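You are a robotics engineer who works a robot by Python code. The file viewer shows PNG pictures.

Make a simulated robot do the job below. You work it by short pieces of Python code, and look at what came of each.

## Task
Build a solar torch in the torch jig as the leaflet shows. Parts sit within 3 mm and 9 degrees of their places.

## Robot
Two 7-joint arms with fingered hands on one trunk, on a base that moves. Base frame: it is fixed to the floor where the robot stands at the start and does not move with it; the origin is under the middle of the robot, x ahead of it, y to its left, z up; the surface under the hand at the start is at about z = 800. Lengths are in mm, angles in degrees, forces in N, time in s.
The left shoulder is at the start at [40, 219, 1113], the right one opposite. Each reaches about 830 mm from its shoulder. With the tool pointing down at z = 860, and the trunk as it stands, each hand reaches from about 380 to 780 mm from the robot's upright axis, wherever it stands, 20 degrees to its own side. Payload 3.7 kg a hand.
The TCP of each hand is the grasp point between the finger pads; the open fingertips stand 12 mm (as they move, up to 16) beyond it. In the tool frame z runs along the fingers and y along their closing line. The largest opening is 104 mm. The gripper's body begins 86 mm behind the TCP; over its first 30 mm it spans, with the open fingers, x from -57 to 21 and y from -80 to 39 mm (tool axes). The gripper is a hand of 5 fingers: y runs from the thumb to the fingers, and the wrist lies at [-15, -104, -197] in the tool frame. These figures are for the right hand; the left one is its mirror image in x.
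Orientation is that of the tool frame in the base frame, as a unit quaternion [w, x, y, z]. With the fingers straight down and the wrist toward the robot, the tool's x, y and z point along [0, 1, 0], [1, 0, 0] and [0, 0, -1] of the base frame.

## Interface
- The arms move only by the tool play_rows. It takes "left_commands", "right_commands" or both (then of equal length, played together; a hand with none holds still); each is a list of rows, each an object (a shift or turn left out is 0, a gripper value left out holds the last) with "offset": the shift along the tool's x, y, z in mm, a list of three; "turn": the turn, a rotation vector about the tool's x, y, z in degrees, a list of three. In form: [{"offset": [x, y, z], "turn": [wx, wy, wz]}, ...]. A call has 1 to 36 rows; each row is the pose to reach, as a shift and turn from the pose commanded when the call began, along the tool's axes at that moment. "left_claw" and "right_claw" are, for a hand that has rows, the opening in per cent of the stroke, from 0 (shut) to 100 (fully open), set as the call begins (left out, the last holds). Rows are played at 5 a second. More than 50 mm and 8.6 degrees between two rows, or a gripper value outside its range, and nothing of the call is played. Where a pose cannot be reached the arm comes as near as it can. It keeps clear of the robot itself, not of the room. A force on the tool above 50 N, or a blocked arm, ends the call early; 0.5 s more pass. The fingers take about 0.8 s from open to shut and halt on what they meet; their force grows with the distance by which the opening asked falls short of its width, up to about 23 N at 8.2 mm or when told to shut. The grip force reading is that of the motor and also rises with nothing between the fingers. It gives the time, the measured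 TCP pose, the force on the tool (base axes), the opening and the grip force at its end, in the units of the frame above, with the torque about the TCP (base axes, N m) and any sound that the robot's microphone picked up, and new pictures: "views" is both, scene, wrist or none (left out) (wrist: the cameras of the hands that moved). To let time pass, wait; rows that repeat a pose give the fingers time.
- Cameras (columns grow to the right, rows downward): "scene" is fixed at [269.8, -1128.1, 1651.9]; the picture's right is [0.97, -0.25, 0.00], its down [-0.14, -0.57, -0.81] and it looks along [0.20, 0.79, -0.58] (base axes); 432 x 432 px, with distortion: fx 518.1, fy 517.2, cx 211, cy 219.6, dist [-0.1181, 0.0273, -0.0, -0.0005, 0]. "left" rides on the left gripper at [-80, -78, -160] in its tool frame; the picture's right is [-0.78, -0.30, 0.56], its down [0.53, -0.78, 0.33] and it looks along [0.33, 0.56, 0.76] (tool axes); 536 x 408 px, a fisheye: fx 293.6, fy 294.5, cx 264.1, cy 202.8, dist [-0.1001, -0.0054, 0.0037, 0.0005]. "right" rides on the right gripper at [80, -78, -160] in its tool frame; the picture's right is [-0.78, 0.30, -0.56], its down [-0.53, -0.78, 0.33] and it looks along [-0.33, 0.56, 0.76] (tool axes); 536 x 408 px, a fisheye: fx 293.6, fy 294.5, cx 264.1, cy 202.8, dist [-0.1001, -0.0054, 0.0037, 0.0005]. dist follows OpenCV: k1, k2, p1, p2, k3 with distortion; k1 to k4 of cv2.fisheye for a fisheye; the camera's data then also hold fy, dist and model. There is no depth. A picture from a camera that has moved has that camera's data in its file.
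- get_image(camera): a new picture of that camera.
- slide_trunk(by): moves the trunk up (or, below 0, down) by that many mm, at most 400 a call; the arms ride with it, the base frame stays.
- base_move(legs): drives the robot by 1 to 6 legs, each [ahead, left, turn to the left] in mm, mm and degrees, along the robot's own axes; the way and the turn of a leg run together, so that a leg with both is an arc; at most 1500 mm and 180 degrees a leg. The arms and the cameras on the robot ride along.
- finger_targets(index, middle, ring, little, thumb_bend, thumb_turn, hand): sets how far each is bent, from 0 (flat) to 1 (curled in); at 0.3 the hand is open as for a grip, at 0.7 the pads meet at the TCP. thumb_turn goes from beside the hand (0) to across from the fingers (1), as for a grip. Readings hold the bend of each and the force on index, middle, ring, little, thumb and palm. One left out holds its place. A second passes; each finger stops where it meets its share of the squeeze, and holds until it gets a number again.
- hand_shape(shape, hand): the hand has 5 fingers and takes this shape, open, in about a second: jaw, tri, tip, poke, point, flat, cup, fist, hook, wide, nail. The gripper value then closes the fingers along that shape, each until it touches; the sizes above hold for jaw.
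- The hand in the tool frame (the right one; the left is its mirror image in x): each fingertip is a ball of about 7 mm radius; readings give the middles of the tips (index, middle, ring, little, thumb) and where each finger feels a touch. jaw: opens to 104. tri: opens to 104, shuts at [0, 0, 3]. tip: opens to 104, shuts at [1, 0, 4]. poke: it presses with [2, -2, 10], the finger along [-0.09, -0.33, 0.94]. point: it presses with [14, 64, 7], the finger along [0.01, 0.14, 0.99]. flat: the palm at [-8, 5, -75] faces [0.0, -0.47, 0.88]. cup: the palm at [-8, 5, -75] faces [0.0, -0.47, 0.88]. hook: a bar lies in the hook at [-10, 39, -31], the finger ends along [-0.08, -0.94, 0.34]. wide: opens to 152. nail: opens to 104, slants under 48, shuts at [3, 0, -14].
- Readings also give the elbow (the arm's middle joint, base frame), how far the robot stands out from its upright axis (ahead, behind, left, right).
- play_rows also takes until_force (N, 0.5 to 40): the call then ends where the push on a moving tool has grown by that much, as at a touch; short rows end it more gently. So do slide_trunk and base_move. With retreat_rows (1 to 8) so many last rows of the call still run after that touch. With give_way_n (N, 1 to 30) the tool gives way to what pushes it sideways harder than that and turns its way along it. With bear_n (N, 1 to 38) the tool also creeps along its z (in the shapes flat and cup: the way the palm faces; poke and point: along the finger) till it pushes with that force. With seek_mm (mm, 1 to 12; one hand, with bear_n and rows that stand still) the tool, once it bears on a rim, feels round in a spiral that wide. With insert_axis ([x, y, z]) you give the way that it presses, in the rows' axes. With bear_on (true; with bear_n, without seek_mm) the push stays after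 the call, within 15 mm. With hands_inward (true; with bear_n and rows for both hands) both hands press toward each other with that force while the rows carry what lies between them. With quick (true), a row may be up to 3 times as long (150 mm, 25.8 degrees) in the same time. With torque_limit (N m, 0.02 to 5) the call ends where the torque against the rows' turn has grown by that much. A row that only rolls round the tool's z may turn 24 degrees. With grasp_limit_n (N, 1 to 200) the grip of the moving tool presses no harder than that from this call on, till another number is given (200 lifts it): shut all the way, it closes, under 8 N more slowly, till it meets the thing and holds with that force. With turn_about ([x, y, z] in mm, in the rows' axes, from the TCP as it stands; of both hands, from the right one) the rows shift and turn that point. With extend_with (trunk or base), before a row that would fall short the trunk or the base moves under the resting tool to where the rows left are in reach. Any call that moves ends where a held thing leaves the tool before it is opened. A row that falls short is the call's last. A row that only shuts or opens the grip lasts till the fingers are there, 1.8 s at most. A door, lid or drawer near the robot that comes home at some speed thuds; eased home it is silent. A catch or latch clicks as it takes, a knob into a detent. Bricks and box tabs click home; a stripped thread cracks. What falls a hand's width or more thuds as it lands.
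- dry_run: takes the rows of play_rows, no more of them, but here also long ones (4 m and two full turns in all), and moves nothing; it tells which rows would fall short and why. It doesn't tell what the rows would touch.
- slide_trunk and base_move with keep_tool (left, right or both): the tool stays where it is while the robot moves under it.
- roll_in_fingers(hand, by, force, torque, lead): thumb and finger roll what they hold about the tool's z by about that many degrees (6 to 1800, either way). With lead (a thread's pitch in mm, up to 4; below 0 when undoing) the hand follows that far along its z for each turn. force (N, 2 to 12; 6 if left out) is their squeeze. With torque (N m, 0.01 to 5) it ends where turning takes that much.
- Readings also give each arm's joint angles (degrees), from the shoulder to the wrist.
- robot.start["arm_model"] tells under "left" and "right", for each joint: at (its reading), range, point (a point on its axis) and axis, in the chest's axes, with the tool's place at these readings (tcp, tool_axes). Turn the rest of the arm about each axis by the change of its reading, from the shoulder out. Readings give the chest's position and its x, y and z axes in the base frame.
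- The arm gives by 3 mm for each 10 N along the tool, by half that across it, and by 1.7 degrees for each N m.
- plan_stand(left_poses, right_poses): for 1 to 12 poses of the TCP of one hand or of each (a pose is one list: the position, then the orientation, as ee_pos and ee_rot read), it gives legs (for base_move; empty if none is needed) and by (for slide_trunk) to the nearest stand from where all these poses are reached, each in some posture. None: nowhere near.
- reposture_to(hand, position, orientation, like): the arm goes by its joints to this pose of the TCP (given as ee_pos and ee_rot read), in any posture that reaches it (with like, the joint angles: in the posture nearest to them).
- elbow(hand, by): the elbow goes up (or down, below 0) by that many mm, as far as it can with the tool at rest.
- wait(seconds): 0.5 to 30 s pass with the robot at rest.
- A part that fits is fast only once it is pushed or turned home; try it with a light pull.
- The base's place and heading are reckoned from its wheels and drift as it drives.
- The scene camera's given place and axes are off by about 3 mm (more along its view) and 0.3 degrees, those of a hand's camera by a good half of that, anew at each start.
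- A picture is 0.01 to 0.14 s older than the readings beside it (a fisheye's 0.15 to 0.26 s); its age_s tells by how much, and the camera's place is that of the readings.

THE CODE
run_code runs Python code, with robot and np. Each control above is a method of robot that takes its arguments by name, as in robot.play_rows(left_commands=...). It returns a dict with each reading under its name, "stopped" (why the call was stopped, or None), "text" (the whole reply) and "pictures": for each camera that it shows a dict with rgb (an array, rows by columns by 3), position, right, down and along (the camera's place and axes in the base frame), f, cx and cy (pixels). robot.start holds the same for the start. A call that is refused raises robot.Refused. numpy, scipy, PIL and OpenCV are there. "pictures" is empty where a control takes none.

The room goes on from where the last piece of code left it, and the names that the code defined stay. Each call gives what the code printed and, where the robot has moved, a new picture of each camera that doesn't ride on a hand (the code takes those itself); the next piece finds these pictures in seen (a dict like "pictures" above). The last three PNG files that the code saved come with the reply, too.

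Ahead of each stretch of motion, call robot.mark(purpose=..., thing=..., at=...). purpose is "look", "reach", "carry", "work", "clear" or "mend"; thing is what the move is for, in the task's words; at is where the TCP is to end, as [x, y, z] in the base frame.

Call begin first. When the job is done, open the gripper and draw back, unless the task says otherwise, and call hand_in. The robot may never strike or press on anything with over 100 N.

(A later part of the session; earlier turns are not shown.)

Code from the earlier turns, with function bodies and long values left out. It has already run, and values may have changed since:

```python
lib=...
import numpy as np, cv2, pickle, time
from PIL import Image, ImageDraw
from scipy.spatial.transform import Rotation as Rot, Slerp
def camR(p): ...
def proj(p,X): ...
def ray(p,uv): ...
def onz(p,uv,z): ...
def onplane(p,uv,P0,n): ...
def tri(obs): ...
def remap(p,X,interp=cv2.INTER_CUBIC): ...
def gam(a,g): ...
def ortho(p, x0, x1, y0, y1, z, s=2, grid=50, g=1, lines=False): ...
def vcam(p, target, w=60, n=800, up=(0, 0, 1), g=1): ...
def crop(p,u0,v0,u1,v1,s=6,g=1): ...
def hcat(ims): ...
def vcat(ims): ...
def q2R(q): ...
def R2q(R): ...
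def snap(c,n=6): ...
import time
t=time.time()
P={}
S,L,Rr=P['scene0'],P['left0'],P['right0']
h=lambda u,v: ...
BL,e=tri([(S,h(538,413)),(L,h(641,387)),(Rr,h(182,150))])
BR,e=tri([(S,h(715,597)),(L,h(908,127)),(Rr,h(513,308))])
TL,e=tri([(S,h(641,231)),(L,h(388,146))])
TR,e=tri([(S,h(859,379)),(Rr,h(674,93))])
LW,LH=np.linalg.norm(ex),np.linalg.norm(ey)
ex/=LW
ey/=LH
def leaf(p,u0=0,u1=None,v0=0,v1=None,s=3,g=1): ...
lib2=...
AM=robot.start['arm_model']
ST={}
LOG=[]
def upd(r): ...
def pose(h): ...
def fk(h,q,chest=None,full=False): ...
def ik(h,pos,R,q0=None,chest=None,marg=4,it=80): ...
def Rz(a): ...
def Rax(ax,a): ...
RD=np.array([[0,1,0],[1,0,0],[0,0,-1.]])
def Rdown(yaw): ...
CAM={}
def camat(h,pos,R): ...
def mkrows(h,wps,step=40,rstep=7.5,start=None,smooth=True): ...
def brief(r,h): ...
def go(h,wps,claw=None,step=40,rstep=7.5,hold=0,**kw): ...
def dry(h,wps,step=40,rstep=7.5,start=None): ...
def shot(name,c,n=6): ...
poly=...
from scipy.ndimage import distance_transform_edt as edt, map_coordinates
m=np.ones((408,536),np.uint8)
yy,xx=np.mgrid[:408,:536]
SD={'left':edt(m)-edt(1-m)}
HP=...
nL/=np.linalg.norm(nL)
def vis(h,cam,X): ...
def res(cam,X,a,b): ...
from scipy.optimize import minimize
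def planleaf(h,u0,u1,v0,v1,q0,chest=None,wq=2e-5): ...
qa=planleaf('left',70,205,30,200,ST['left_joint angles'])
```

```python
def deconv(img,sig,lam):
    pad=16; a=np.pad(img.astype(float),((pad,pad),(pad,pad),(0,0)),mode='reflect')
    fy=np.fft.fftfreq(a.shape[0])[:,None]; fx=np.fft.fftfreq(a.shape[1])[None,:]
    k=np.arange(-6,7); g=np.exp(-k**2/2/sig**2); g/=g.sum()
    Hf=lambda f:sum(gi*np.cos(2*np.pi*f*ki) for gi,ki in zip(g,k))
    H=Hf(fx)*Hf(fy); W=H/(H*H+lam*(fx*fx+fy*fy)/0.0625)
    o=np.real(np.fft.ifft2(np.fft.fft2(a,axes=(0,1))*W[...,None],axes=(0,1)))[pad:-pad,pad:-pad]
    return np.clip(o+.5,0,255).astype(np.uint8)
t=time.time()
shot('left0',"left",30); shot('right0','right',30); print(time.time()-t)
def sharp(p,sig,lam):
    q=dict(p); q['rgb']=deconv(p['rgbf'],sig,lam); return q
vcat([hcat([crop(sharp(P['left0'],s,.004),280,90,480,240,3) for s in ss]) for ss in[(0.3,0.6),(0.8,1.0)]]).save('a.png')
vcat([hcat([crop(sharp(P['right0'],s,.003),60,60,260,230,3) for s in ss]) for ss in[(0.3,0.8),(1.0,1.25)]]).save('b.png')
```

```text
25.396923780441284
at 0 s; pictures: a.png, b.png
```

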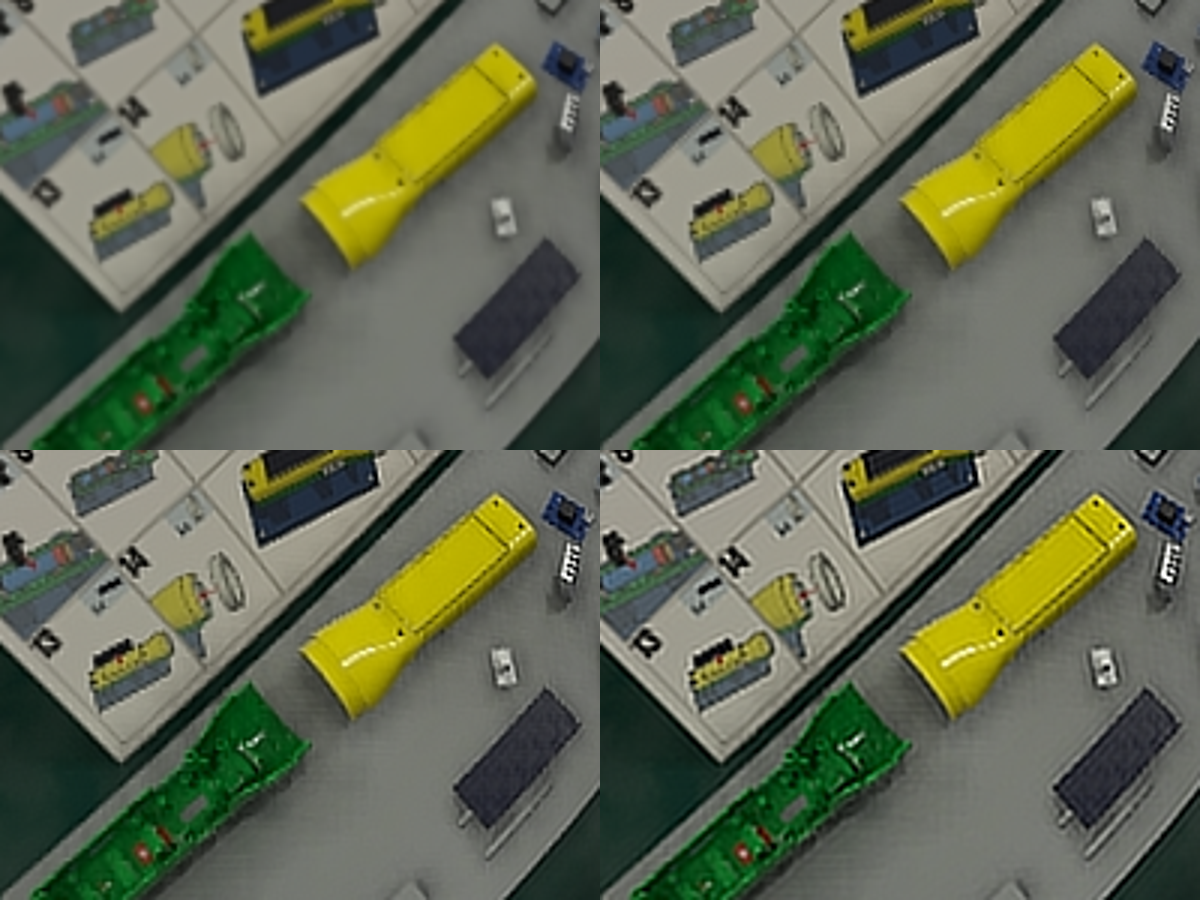

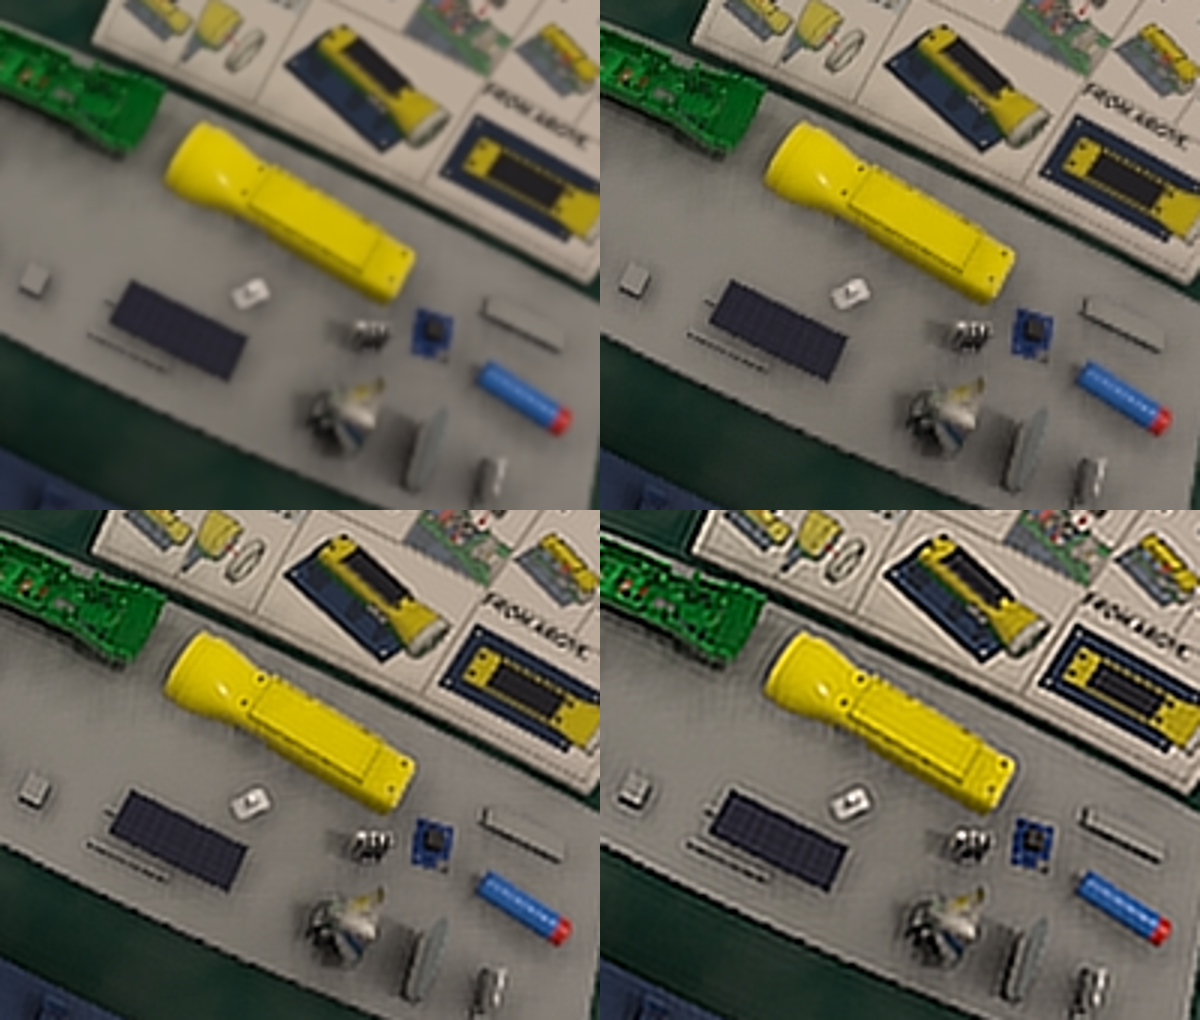

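```python
SIG={'left':(0.7,.005),'right':(0.95,.004),'scene':(0.7,.005)}
def shot(name,c,n=12):
    p=snap(c,n); p['st']=dict(ST); p['cam']=c; p['rgb']=deconv(p['rgbf'],*SIG[c]); P[name]=p
    pickle.dump(p,open('P_'+name+'.pkl','wb')); return p
for k in['left0','right0','scene0']:
    P[k]['rgb']=deconv(P[k]['rgbf'],*SIG[P[k]['cam']]); pickle.dump(P[k],open('P_'+k+'.pkl','wb'))
S,L,Rr=P['scene0'],P['left0'],P['right0']
print('leg',onz(S,h(335,780),0),onz(S,h(232,555),0))
def o2w(u,v,x1=800,y1=180,z=800,s=2): return np.array([x1-v/s,y1-u/s,z])
for nm,a,b,c in[('matcorner',(372,543),(363,549),(350,553)),('mc2',(1050,416),(1036,424),(1016,429)),('bolt',(812,600),(796,606),(772,610)),('bolt2',(536,783),(521,790),(500,794)),('bolt3',(835,728),(820,734),(796,738))]:
    print(nm,tri([(L,proj(L,o2w(*a))),(Rr,proj(Rr,o2w(*b))),(S,proj(S,o2w(*c)))]))
ortho(Rr,330,850,-520,-200,808,3).save('a.png')
crop(S,0,200,260,432,4,g=.6).save('b.png')
c0=np.array(ST['chest position'])
for d in[(0,0,0),(60,-100,0),(100,-150,0)]:
    print(d); ch=c0+d
    qa=planleaf('left',70,205,30,200,ST['left_joint angles'],ch)
    qd=planleaf('right',205,340,30,200,ST['right_joint angles'],ch)
```

```text
leg [404.44  68.12   0.  ] [283.19 753.44   0.  ]
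matcorner (array([523.77,  -6.37, 808.76]), [2.36, 0.47, 1.02])
mc2 (array([ 584.96, -336.63,  810.2 ]), [2.54, 0.84, 1.33])
bolt (array([ 494.99, -219.57,  812.97]), [2.9, 0.83, 1.37])
bolt2 (array([405.28, -85.59, 811.79]), [3.25, 0.57, 1.64])
bolt3 (array([ 432.55, -231.13,  812.09]), [2.97, 0.67, 1.61])
(0, 0, 0)
q [  88.59  -13.    -91.87   29.88 -140.34   71.54  -84.59] 
 p [725.42 -11.61 937.88] z [ 0.34 -0.04 -0.94] y [0.75 0.62 0.24] clear 27.8647289916454 minz 913.3658016822811 vis 5.821929055237433 res [1.22 0.99] 0.7318393092685391
q [  76.22   19.4   -51.6    37.84 -150.15   56.45 -117.17] 
 p [ 779.6  -284.73  923.29] z [ 0.33  0.2  -0.92] y [ 0.76 -0.64  0.13] clear 27.882953603853313 minz 906.3045961959111 vis 5.3863058509110235 res [1.31 1.08] 0.8715422670930253
(60, -100, 0)
q [  96.3    -6.09 -112.26   47.46 -154.     82.6  -119.49] 
 p [ 782.88  -12.41 1021.94] z [ 0.39  0.74 -0.55] y [ 0.85 -0.06  0.53] clear 27.83321210254944 minz 981.7635861169072 vis 5.275511030106601 res [1.36 1.1 ] 0.8305577705115237
q [  74.79   22.38  -57.35   60.9  -154.     71.2  -119.24] 
 p [ 794.69 -319.7   948.56] z [ 0.26  0.03 -0.96] y [ 0.87 -0.44  0.22] clear 27.854461252438924 minz 924.9276052321965 vis 4.911083248420914 res [1.31 1.08] 0.8860322514514211
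(100, -150, 0)
q [ 100.83    5.58 -115.75   70.41 -154.     92.31 -108.35] 
 p [ 783.61  -15.27 1017.33] z [ 0.4   0.73 -0.55] y [ 0.82 -0.02  0.57] clear 27.80672819822904 minz 974.0413644454486 vis 5.000000765055133 res [1.38 1.11] 0.803914808701653
q [  74.36   21.41  -62.18   72.91 -154.     82.64 -106.28] 
 p [ 790.23 -308.52  943.84] z [ 0.24  0.05 -0.97] y [ 0.85 -0.49  0.18] clear 27.866136038638526 minz 922.851576972258 vis 5.139710636936798 res [1.32 1.08] 0.8506730930859229
at 0 s; pictures: a.png, b.png
```

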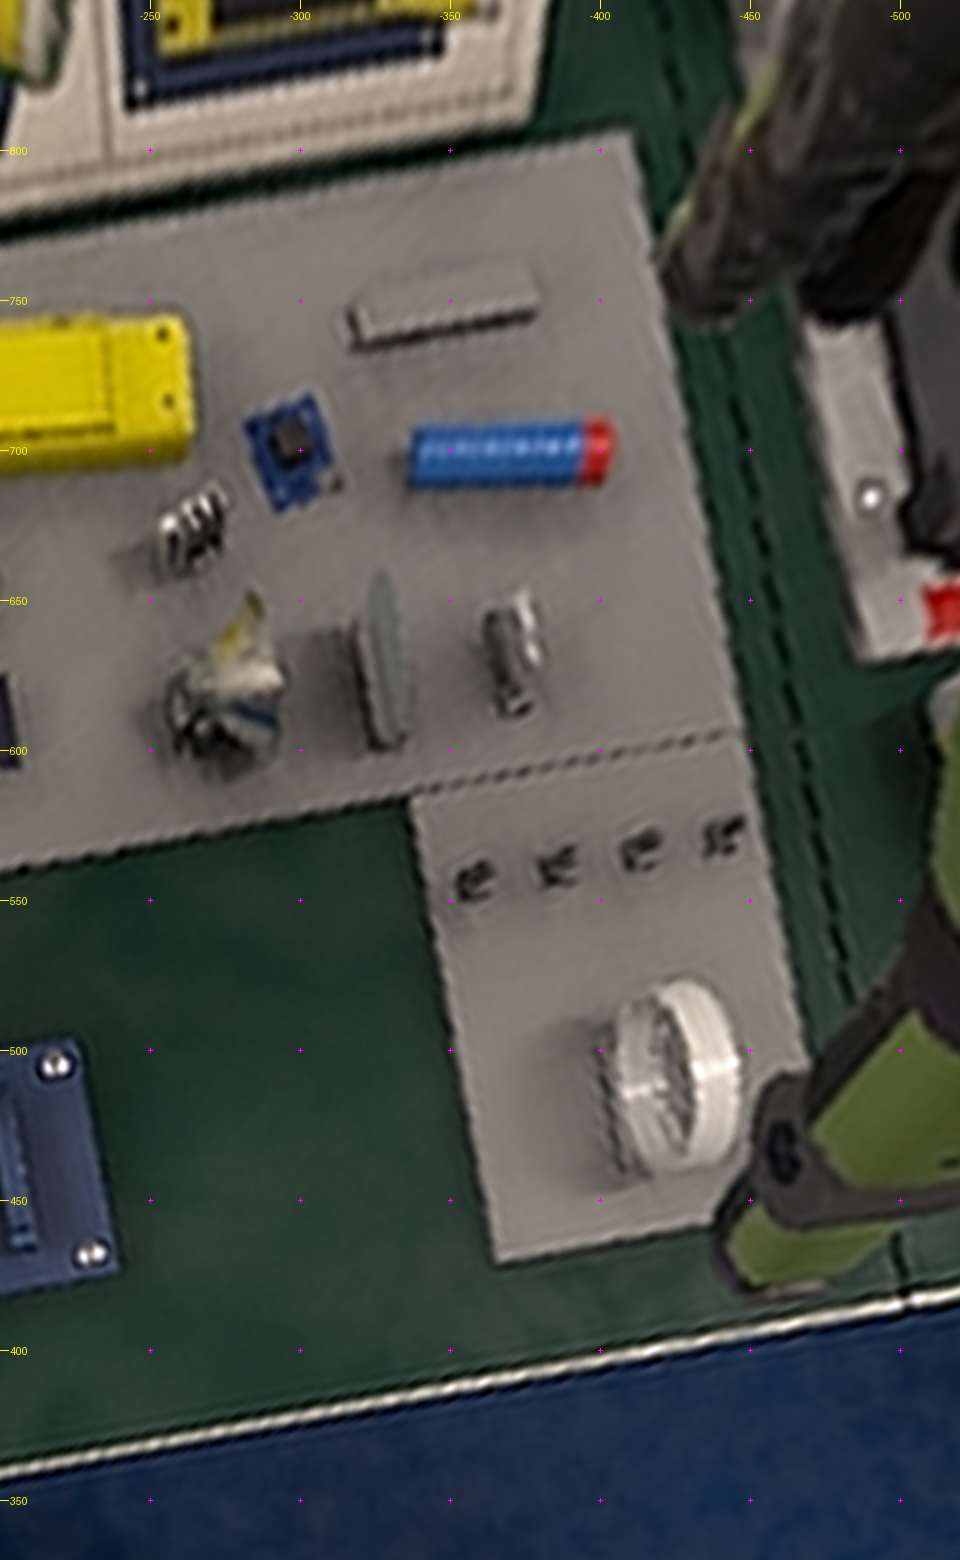

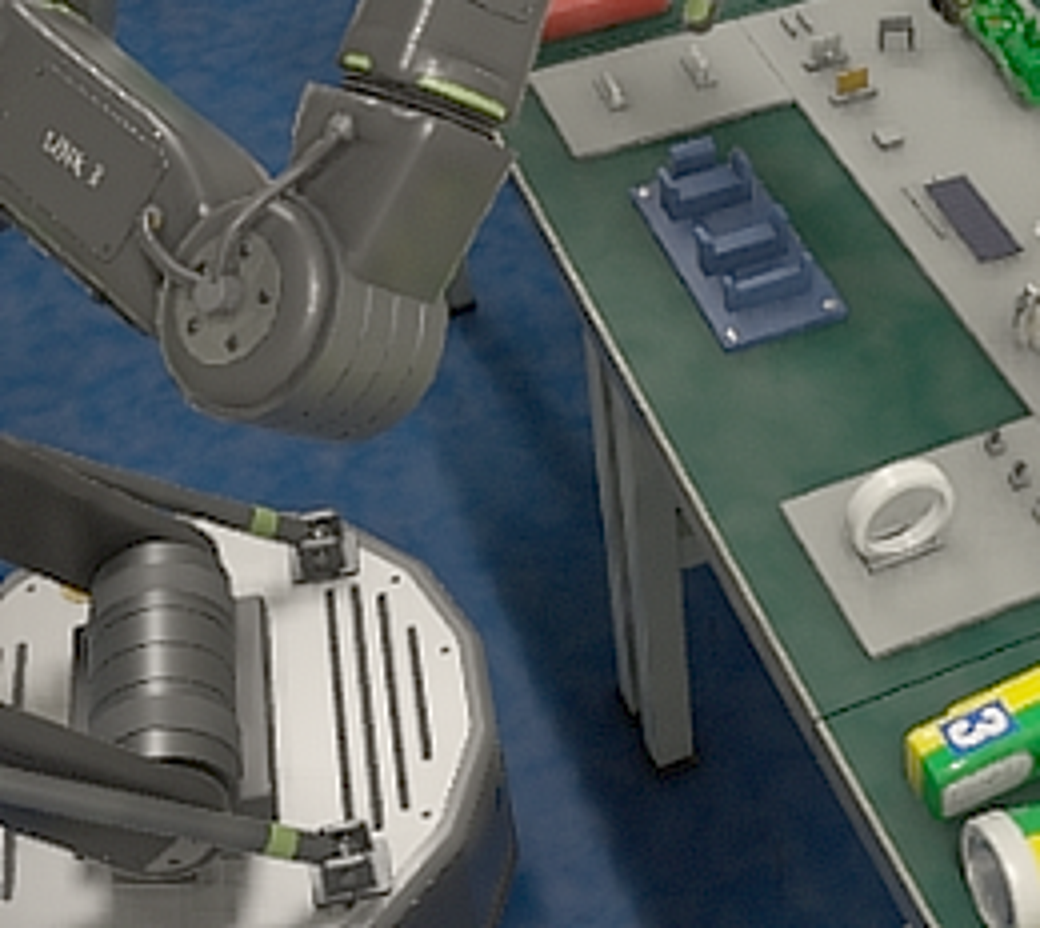

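```python
def planleaf(h,u0,u1,v0,v1,q0,chest=None,wq=1e-5,clr=22):
    X=np.array([TL+u*ex+v*ey for u in np.linspace(u0,u1,3) for v in np.linspace(v0,v1,3)])
    rg=np.array(AM[h]['range']); q0=np.array(q0,float)
    def cost(q,pr=False):
        p,R=fk(h,q,chest); cam=camat(h,p,R); H=p+HP[h]@R.T
        cl=-(H-TL)@nL; cl[10:]-=35; sv=res(cam,X,ex,ey); v=vis(h,cam,X)
        c=-np.log(sv+1e-3).mean()-0.5*np.log(sv[:,1]+1e-3).mean()+(np.maximum(0,clr-cl)**2).sum()*.01+(np.maximum(0,6-v)**2).sum()*.001+(np.maximum(0,875-H[:,2])**2).sum()*.01+wq*((q-q0)**2).sum()
        if pr: print('q',q,'\n p',p,'z',R[:,2],'y',R[:,1],'cam',cam['position'],'clear',cl.min(),'minz',H[:,2].min(),'vis',v.min(),'res',sv.mean(0),sv.min())
        return c
    b=[(a+8,c-8) for a,c in rg]; b[3]=(18,134)
    o=minimize(cost,q0,method='L-BFGS-B',bounds=b,options=dict(eps=1e-3,maxiter=300)); cost(o.x,True); return o.x
ql=ST['left_joint angles']; qr=ST['right_joint angles']
print('L 8,9'); qa=planleaf('left',90,205,115,180,ql)
print('L 3'); qa3=planleaf('left',150,205,35,95,ql)
print('R 4,5'); qd=planleaf('right',210,330,35,100,qr)
print('R 3,4'); qe=planleaf('right',150,270,35,100,qr)
print('R 9,10'); qf=planleaf('right',150,270,115,185,qr)
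```

```text
L 8,9
q [  83.81  -13.64  -75.3    24.88 -136.48   68.65  -93.56] 
 p [703.19 -43.56 894.91] z [ 0.13 -0.29 -0.95] y [ 0.8   0.6  -0.08] cam [ 669.19 -102.98 1077.73] clear 21.631639908797872 minz 874.5134492116148 vis 35.24132118481677 res [1.32 1.12] 0.9244969470475536
L 3
q [  90.9   -15.   -108.3    22.19 -156.     48.85  -94.53] 
 p [ 797.88   -1.21 1016.41] z [ 0.67  0.21 -0.72] y [0.71 0.1  0.69] cam [ 653.1  -120.17 1071.14] clear 21.93810632964884 minz 963.4928837320159 vis 74.53299096168723 res [1.23 1.07] 0.9385362899595858
R 4,5
q [  81.82    6.85  -45.74   18.03 -155.92   59.47  -95.65] 
 p [ 786.76 -246.7   915.63] z [ 0.39  0.33 -0.86] y [ 0.48 -0.87 -0.11] cam [ 749.89 -199.91 1102.87] clear 21.84405178715393 minz 888.1045305556956 vis 5.428759925403714 res [1.6  1.29] 1.1775400176197972
R 3,4
q [  84.03    3.12  -58.66   18.12 -155.64   59.76  -98.47] 
 p [ 789.26 -217.82  930.89] z [ 0.36  0.16 -0.92] y [ 0.59 -0.81  0.09] cam [ 744.18 -132.79 1102.21] clear 21.775952988575614 minz 916.6787407520601 vis 5.010591466205406 res [1.65 1.31] 1.1317360382787125
R 9,10
q [  82.86    5.86  -85.14   22.32 -156.     57.1  -108.73] 
 p [ 785.85 -269.94  910.91] z [ 0.29 -0.31 -0.91] y [ 0.75 -0.51  0.42] cam [ 726.2  -115.03 1016.04] clear 21.841381827508183 minz 874.869264223884 vis 5.166810521755283 res [1.88 1.35] 1.000851377763735
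at 0 s; pictures: none, as the robot has not moved
```

```python
def planleaf2(h,*a,**k):
    return planleaf(h,*a,**k)
qe=planleaf('right',145,335,35,110,qr,clr=26)
pe,Re=fk('right',qe)
r=dry('right',[(pe,Re)]); print({k:v for k,v in r.items() if k!='text'})
```

```text
q [  86.65    9.08  -65.73   20.22 -154.62   46.54 -132.37] 
 p [ 813.78 -278.65  981.2 ] z [ 0.37 -0.17 -0.91] y [ 0.84 -0.36  0.4 ] cam [ 719.65 -148.48 1094.37] clear 25.821985870666172 minz 945.8573602769235 vis 5.27718562998373 res [1.45 1.09] 0.8512469501210194
10 rows: every row is in reach
right fingertips at the last pose, as now bent (base frame): [[864.0, -293.0, 1004.0], [859.0, -309.0, 1004.0], [851.0, -324.0, 1008.0], [836.0, -334.0, 1025.0], [763.0, -257.0, 958.0]]
{'stopped': None, 'every row is in reach': '', 'right fingertips at the last pose, as now bent (base frame)': [[864.0, -293.0, 1004.0], [859.0, -309.0, 1004.0], [851.0, -324.0, 1008.0], [836.0, -334.0, 1025.0], [763.0, -257.0, 958.0]], 'pictures': {}}
at 0 s; pictures: scene
```

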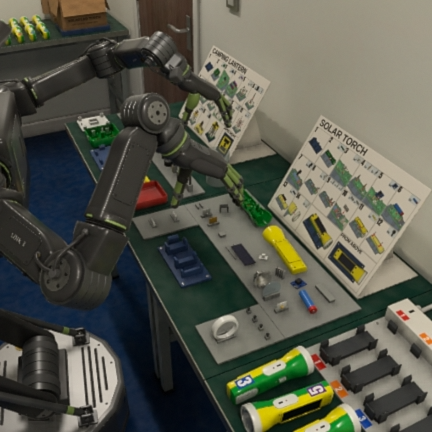

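```python
robot.mark(purpose='look',thing='leaflet',at=[float(x) for x in pe])
r=go('right',[(pe,Re)],step=40)
print(r['text'])
p=shot('r1','right',24)
Image.fromarray(p['rgb']).resize((1072,816),Image.BICUBIC).save('a.png')
leaf(p,130,410,25,205,5).save('b.png')
leaf(p,0,280,105,290,5).save('c.png')
```

```text
[2.7] stop=None pos=[814.7, -280.7, 983.4] F=[0.0, -0.4, -0.6] T=[0.04, 0.03, 0.0] gap=103.7 gf=0.0 ff=[0.0, 0.0, 0.1, 0.0, 0.1, 0.0]
    right joints allow a turn about the tool's z of: [10.0, -20.0]
time_s: 2.7
left_ee_pos: [552.2, 25.4, 1086.7]
left_ee_rot: [-0.001, 0.707, 0.707, 0.0]
left_force: [0.0, -0.1, -0.4]
left_wrist_torque: [0.03, 0.01, 0.02]
left_finger_gap: 103.9
left_grasp_force: 0.1
left_shape: jaw
left_bend: [0.3, 0.3, 0.3, 0.3, 0.3, 0.97]
left_finger forces: [0.0, 0.0, 0.0, 0.0, 0.1, 0.1]
left_fingertips: [[-6.2, 58.0, 2.4], [11.0, 58.7, 3.1], [27.9, 59.6, -0.2], [42.8, 57.0, -19.7], [0.2, -59.2, 2.4]]
left_joint angles: [103.3, 17.9, -77.0, 86.2, -112.9, 93.5, -115.1]
left_elbow: [337.5, 298.1, 1194.6]
right_ee_pos: [814.7, -280.7, 983.4]
right_ee_rot: [0.176, 0.816, 0.54, 0.107]
right_force: [0.0, -0.4, -0.6]
right_wrist_torque: [0.04, 0.03, 0.0]
right_finger_gap: 103.7
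right_grasp_force: 0.0
right_shape: jaw
right_bend: [0.3, 0.3, 0.3, 0.3, 0.3, 0.97]
right_finger forces: [0.0, 0.0, 0.1, 0.0, 0.1, 0.0]
right_fingertips: [[5.9, 57.3, 2.8], [-10.8, 59.3, 4.1], [-28.2, 59.7, 0.3], [-43.2, 57.0, -18.9], [-0.1, -58.7, 1.8]]
right_joint angles: [86.9, 11.2, -70.6, 24.1, -151.5, 47.9, -130.0]
right_elbow: [352.4, -261.0, 1106.7]
right joints allow a turn about the tool's z of: [10.0, -20.0]
trunk travel left (down, up): [-350.0, 121.0]
robot x, y, heading: [1.2, -1.1, 0.3]
stands out: [879.0, 370.0, 367.0, 346.0]
chest position: [3.0, -1.4, 1117.5]
chest axes: [[1.0, -0.0001, -0.0033], [0.0001, 1.0, 0.0004], [0.0033, -0.0004, 1.0]]
at 3 s; pictures: scene, a.png, b.png, c.png
```

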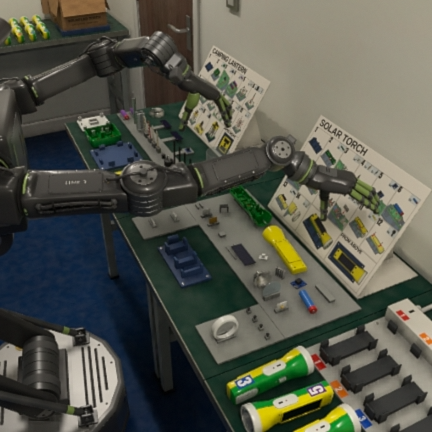

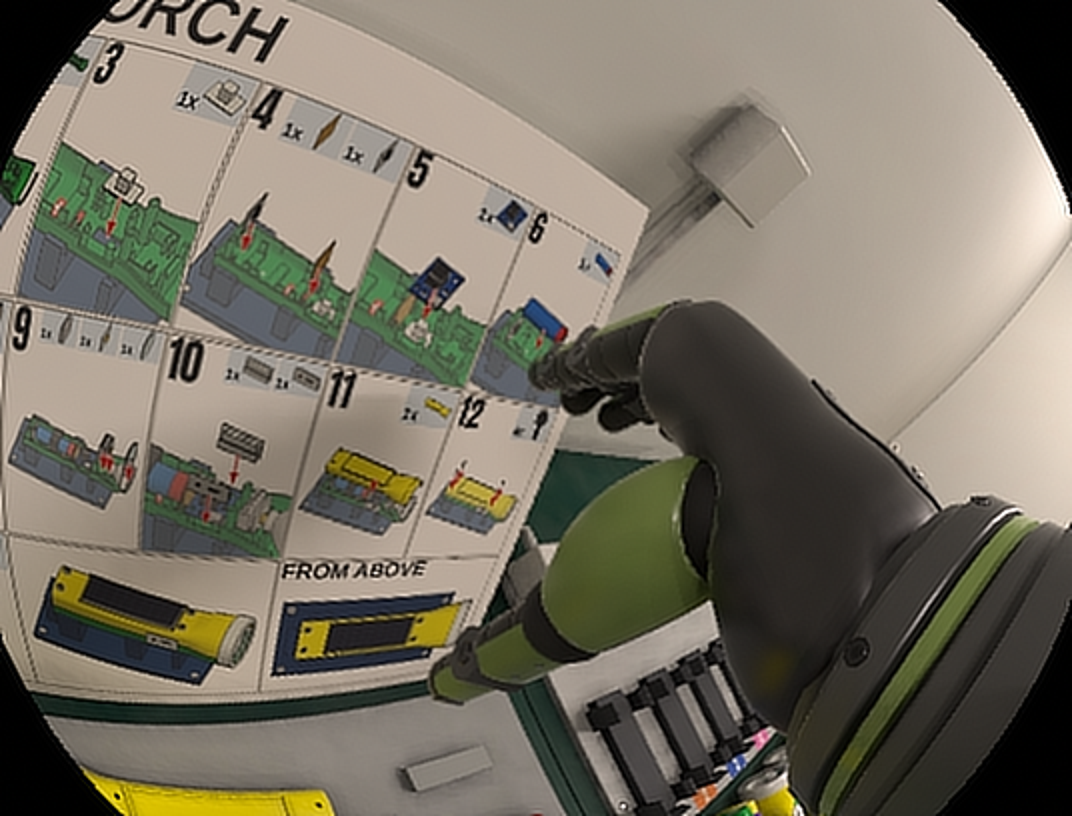

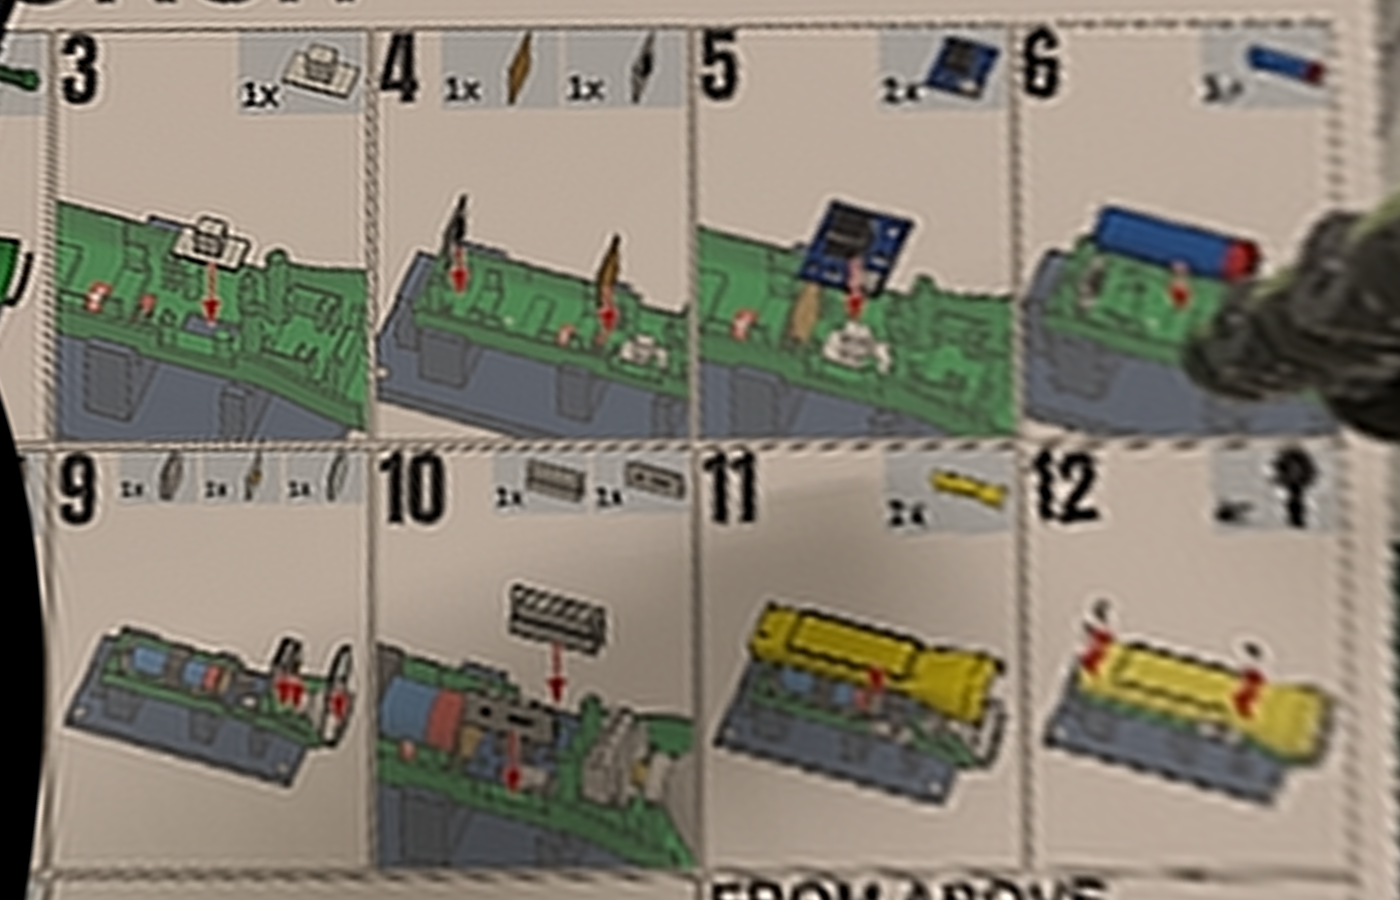

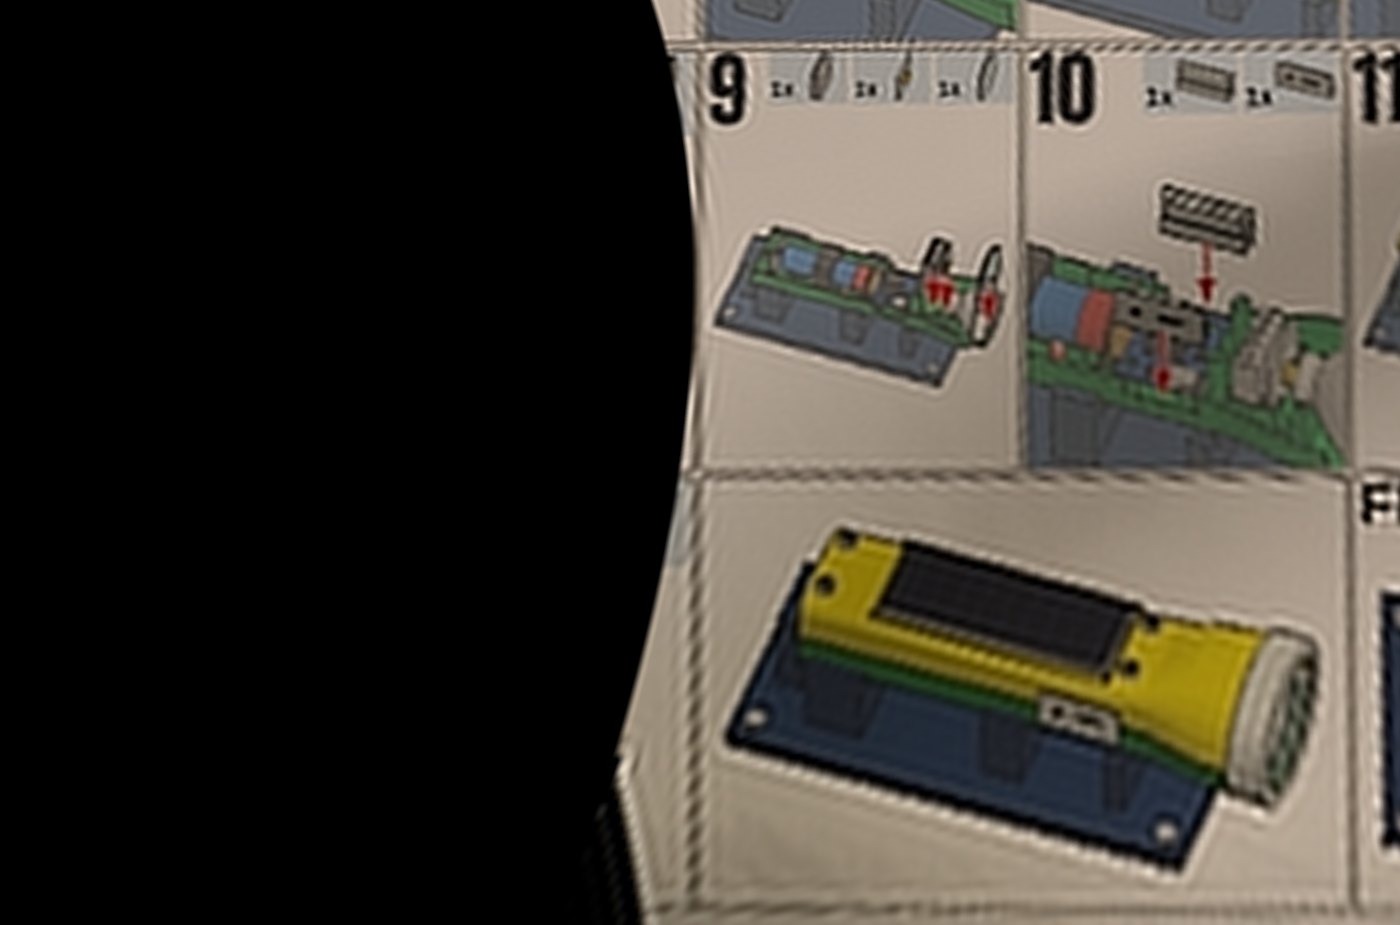

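```python
p=P['r1']
hcat([leaf(p,140,206,30,114,10,.85),leaf(p,204,270,30,114,10,.85)]).save('a.png')
hcat([leaf(p,268,334,30,114,10,.85),leaf(p,204,270,114,198,10,.85)]).save('b.png')
hcat([leaf(p,140,206,114,198,10,.85),leaf(p,190,270,200,284,10,.85)]).save('c.png')
```

```text
at 3 s; pictures: a.png, b.png, c.png
```

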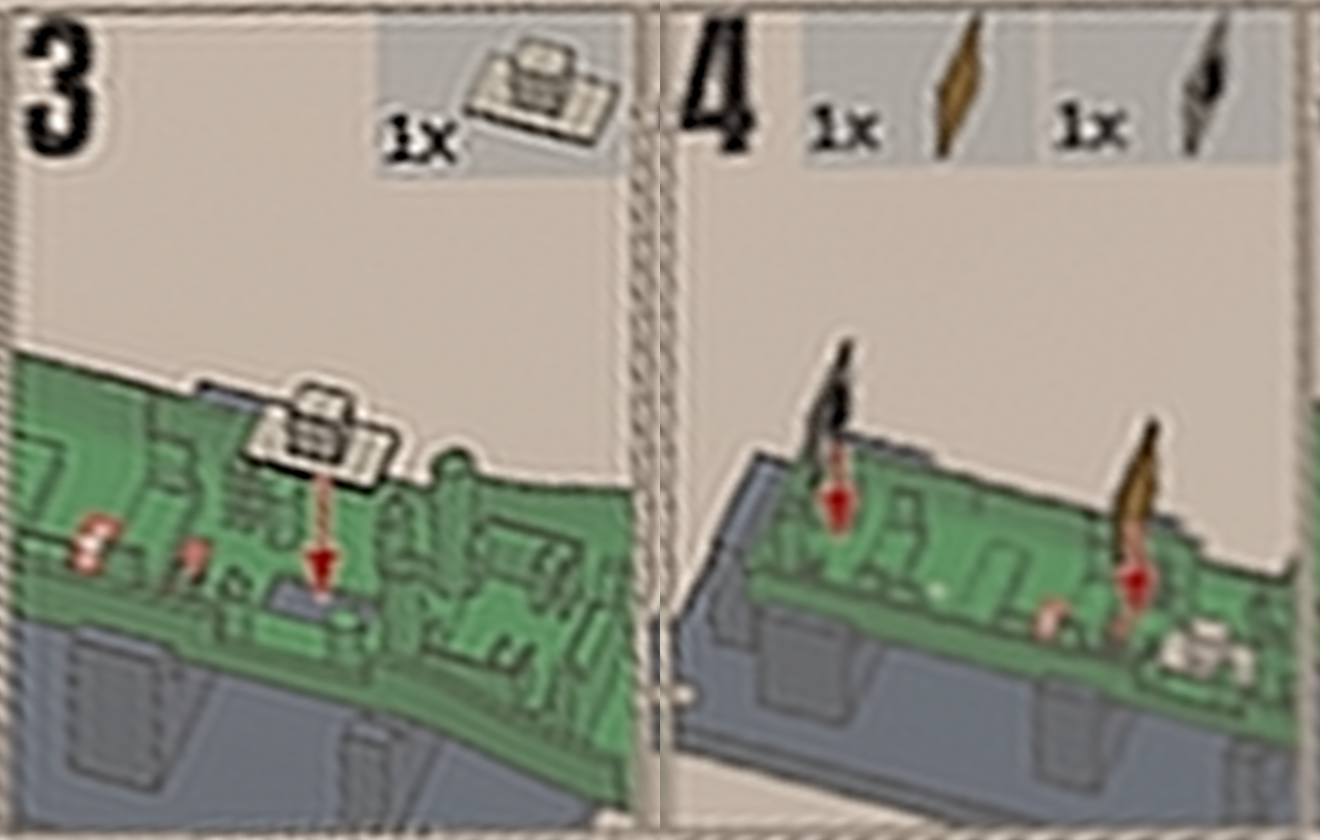

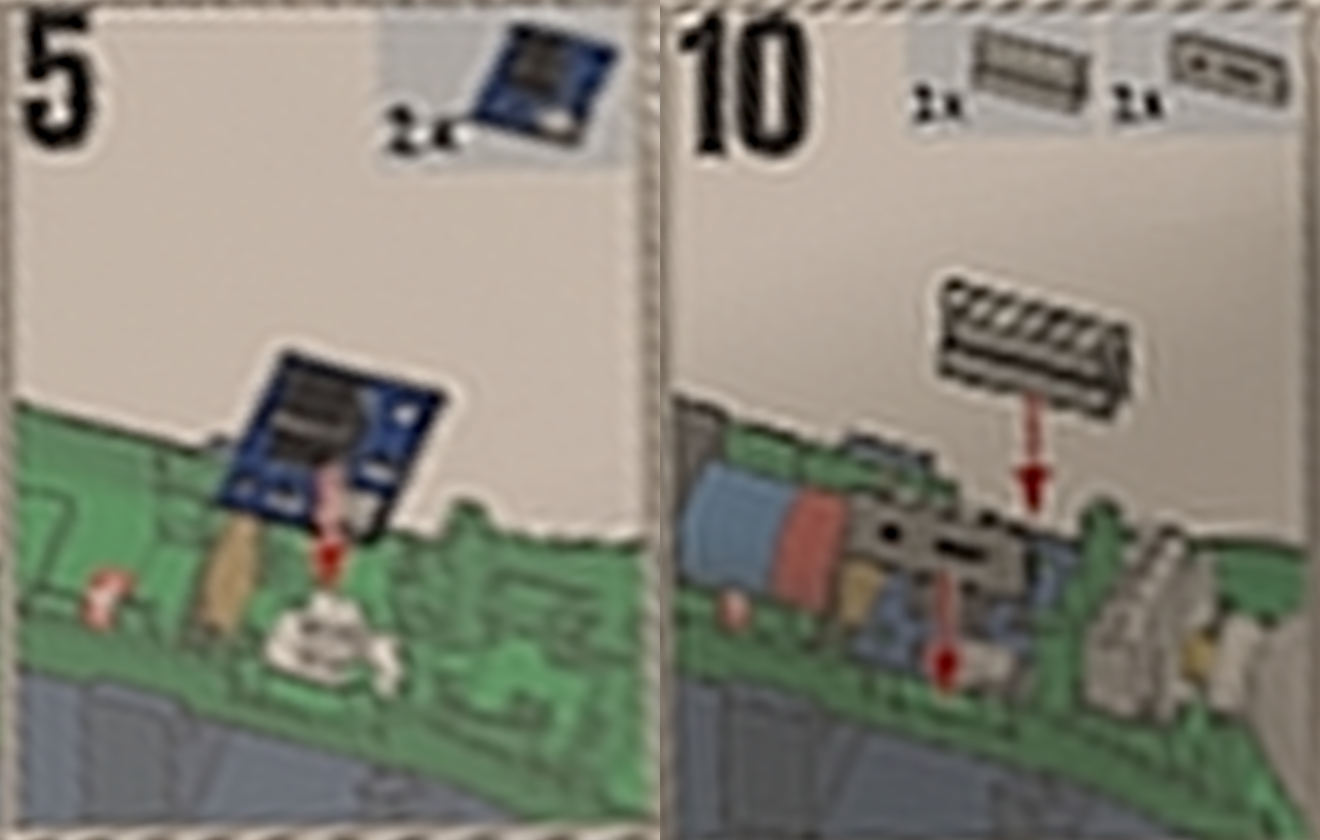

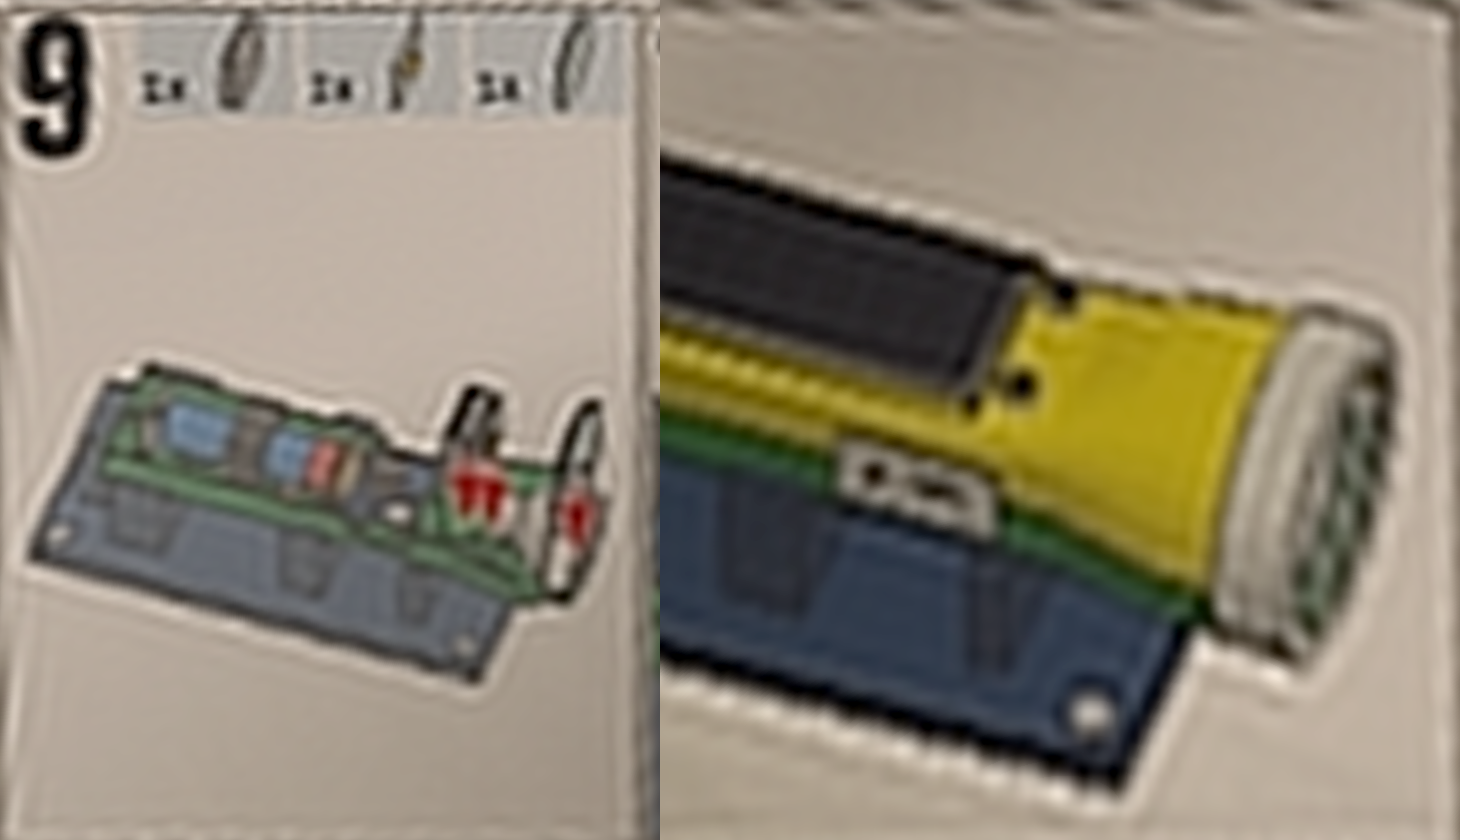

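```python
def go2(wl,wr,lclaw=None,rclaw=None,step=40,rstep=7.5,**kw):
    def dense(h,w):
        return mkrows(h,w,step,rstep)
    a=dense('left',wl); b=dense('right',wr); n=max(len(a),len(b))
    def stretch(rows,n):
        if len(rows)==n: return rows
        M=np.array([[0]*6]+[r['offset']+r['turn'] for r in rows]); t=np.linspace(0,len(rows),n+1)[1:]
        sl=Slerp(np.arange(len(M)),Rot.from_rotvec(M[:,3:],degrees=True))
        return [{'offset':[float(np.interp(x,np.arange(len(M)),M[:,j])) for j in range(3)],'turn':[float(v) for v in sl(x).as_rotvec(degrees=True)]} for x in t]
    k=dict(left_commands=stretch(a,n),right_commands=stretch(b,n))
    if lclaw is not None:k['left_claw']=lclaw
    if rclaw is not None:k['right_claw']=rclaw
    if kw.pop('dry',False):
        r=robot.dry_run(left_commands=k['left_commands'],right_commands=k['right_commands']); print(n,r['text']); return r
    r=upd(robot.play_rows(**k,**kw)); brief(r,'left'); brief(r,'right'); return r
qa=planleaf('left',20,135,120,265,ST['left_joint angles'],clr=26)
pa,Ra=fk('left',qa)
cam=camat('left',pa,Ra); print(vis('left',cam,np.array([[690,115,820],[690,25,820],[715,-60,820.]])))
# right: hover near the slider, tool down
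for pos,yaw in[((650,-330,900),10),((640,-300,900),10),((620,-320,890),30),((640,-330,890),-10)]:
    cam=camat('right',np.array(pos,float),Rdown(yaw))
    X=np.array([[655,-187,812],[700,-297,812],[670,-258,820],[615,-272,825],[622,-325,825],[628,-370,820],[700,-370,815],[600,-160,812.]])
    print(pos,yaw,vis('right',cam,X),res(cam,X,np.array([1,0,0]),np.array([0,1,0])).mean(1),ik('right',np.array(pos,float),Rdown(yaw)))
```

```text
q [  85.91  -15.   -124.     32.54 -155.97   75.35  -99.5 ] 
 p [737.15  59.84 942.04] z [ 0.5   0.66 -0.56] y [ 0.75 -0.01  0.66] cam [ 633.79 -105.76  940.96] clear 25.747631792816023 minz 892.6491111094612 vis 5.0009643654387705 res [1.47 1.18] 0.9575705931770175
[20.86 41.4   0.51]
(650, -330, 900) 10 [ 99.64  69.05 110.03 111.48  48.6    2.57  26.78  45.64] [0.95 0.95 1.04 1.16 1.11 1.   0.87 0.95] (array([  85.49,   48.02,  -86.05,   67.61, -100.21,   52.9 , -168.  ]), 0.2560042241418673)
(640, -300, 900) 10 [126.91  51.15  85.19  75.38  17.08 -13.84   1.87  70.5 ] [0.99 0.9  1.02 1.14 1.04 0.92 0.81 1.01] (array([  74.04,   46.1 ,  -66.56,   73.66, -113.67,   62.1 , -163.92]), 0.02871715060227324)
(620, -320, 890) 30 [110.11  26.52  51.57  96.47  43.12  -4.52  -6.58 110.34] [0.87 0.86 0.94 1.11 1.08 0.99 0.82 0.9 ] (array([  98.23,   67.53, -100.16,   82.93, -106.87,   50.44, -168.  ]), 227.2291102689483)
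(640, -330, 890) -10 [ 73.99  77.51 123.9   96.63  39.7    8.66  36.93  29.09] [1.04 0.99 1.11 1.22 1.13 0.99 0.88 1.03] (array([  72.4 ,   46.39,  -66.27,   75.67, -126.87,   67.37, -140.99]), 0.005393551234853284)
at 3 s; pictures: none, as the robot has not moved
```

```python
def yawrange(h,pos,chest=None,q0=None,y0=0):
    pos=np.array(pos,float); out=[]
    qs,e=ik(h,pos,Rdown(y0),robot.start[h+'_joint angles'] if q0 is None else q0,chest,it=200)
    if e>1: return 'no start',e
    for sg in(-1,1):
        q=qs.copy(); y=y0
        while abs(y-y0)<270:
            q2,e=ik(h,pos,Rdown(y+5*sg),q,chest,marg=3,it=60)
            if e>1: break
            q=q2;y+=5*sg
        out.append((y,np.round(q).astype(int).tolist()))
    return out
for hnd in('left','right'):
  for nm,pos in[('jig',(452,-165,845)),('green',(690,25,825)),('contacts',(560,10,825)),('side',(440,40,825)),('slider',(655,-187,815)),('yellow',(715,-180,825)),('board',(700,-297,815)),('lens',(622,-325,840)),('screw',(565,-400,820)),('ring',(490,-420,845))]:
    print(hnd,nm,yawrange(hnd,pos,y0=0 if hnd=='left' else -20))
```

```text
left jig [(-70, [84, 4, -97, 82, -103, 46, -167]), (25, [80, -19, -94, 70, -132, 101, -68])]
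left green [(-25, [78, 6, -82, 41, -111, 49, -167]), (30, [80, -12, -89, 22, -132, 69, -106])]
left contacts [(-50, [81, 25, -94, 82, -104, 45, -169]), (90, [77, -18, -81, 28, -134, 111, -48])]
left side [(-65, [90, 38, -109, 109, -103, 36, -169]), (270, [84, 36, -99, 98, -75, 46, 142])]
left slider ('no start', 241.6599807740964)
left yellow ('no start', 181.84956990907807)
left board ('no start', 151.46049761714767)
left lens ('no start', 169.94296465238963)
left screw ('no start', 344.1230842572242)
left ring ('no start', 387.0545177111424)
right jig [(-290, [91, 56, -105, 106, -76, 42, 150]), (50, [97, 57, -113, 114, -101, 36, -169])]
right green ('no start', 3.1505778089511463)
right contacts [(-80, [73, -18, -72, 34, -148, 112, -56]), (50, [76, 22, -87, 80, -109, 49, -169])]
right side [(-290, [116, 6, -144, 101, -52, 3, 169]), (70, [87, 25, -104, 101, -103, 39, -169])]
right slider [(-80, [74, -3, -59, 24, -161, 95, -78]), (25, [88, 32, -108, 65, -90, 35, -169])]
right yellow [(-45, [76, 0, -61, 22, -157, 73, -109]), (10, [69, 17, -56, 43, -130, 56, -169])]
right board [(-65, [77, 4, -57, 13, -160, 74, -101]), (5, [72, 32, -71, 47, -114, 49, -169])]
right lens [(-110, [77, 7, -53, 19, -161, 105, -66]), (15, [89, 51, -105, 74, -93, 39, -169])]
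right screw [(-140, [79, 13, -73, 7, -133, 107, -48]), (10, [74, 65, -87, 82, -102, 42, -169])]
right ring [(-290, [96, 66, -115, 67, -41, 65, 95]), (10, [43, 78, -49, 99, -107, 49, -169])]
at 3 s; pictures: none, as the robot has not moved
```

```python
robot.mark(purpose='look',thing='small torch parts',at=[640,-330,890])
r=go('right',[((640,-330,890),Rdown(-10))])
p=shot('r2','right',24)
dry('left',[(pa,Ra)])
Image.fromarray(p['rgb']).resize((1072,816),Image.BICUBIC).save('a.png')
ortho(p,570,770,-420,-120,809,4.5).save('b.png')
```

```text
[5.0] stop=None pos=[639.6, -329.5, 890.6] F=[-0.2, -0.4, -0.8] T=[0.0, 0.01, 0.0] gap=103.7 gf=0.0 ff=[0.0, 0.0, 0.1, 0.0, 0.0, 0.0]
    right joints allow a turn about the tool's z of: [90.0, -20.0]
8 rows: every row is in reach
left fingertips at the last pose, as now bent (base frame): [[785.0, 58.0, 979.0], [778.0, 72.0, 987.0], [770.0, 82.0, 999.0], [752.0, 80.0, 1015.0], [694.0, 63.0, 905.0]]
at 5 s; pictures: scene, a.png, b.png
```

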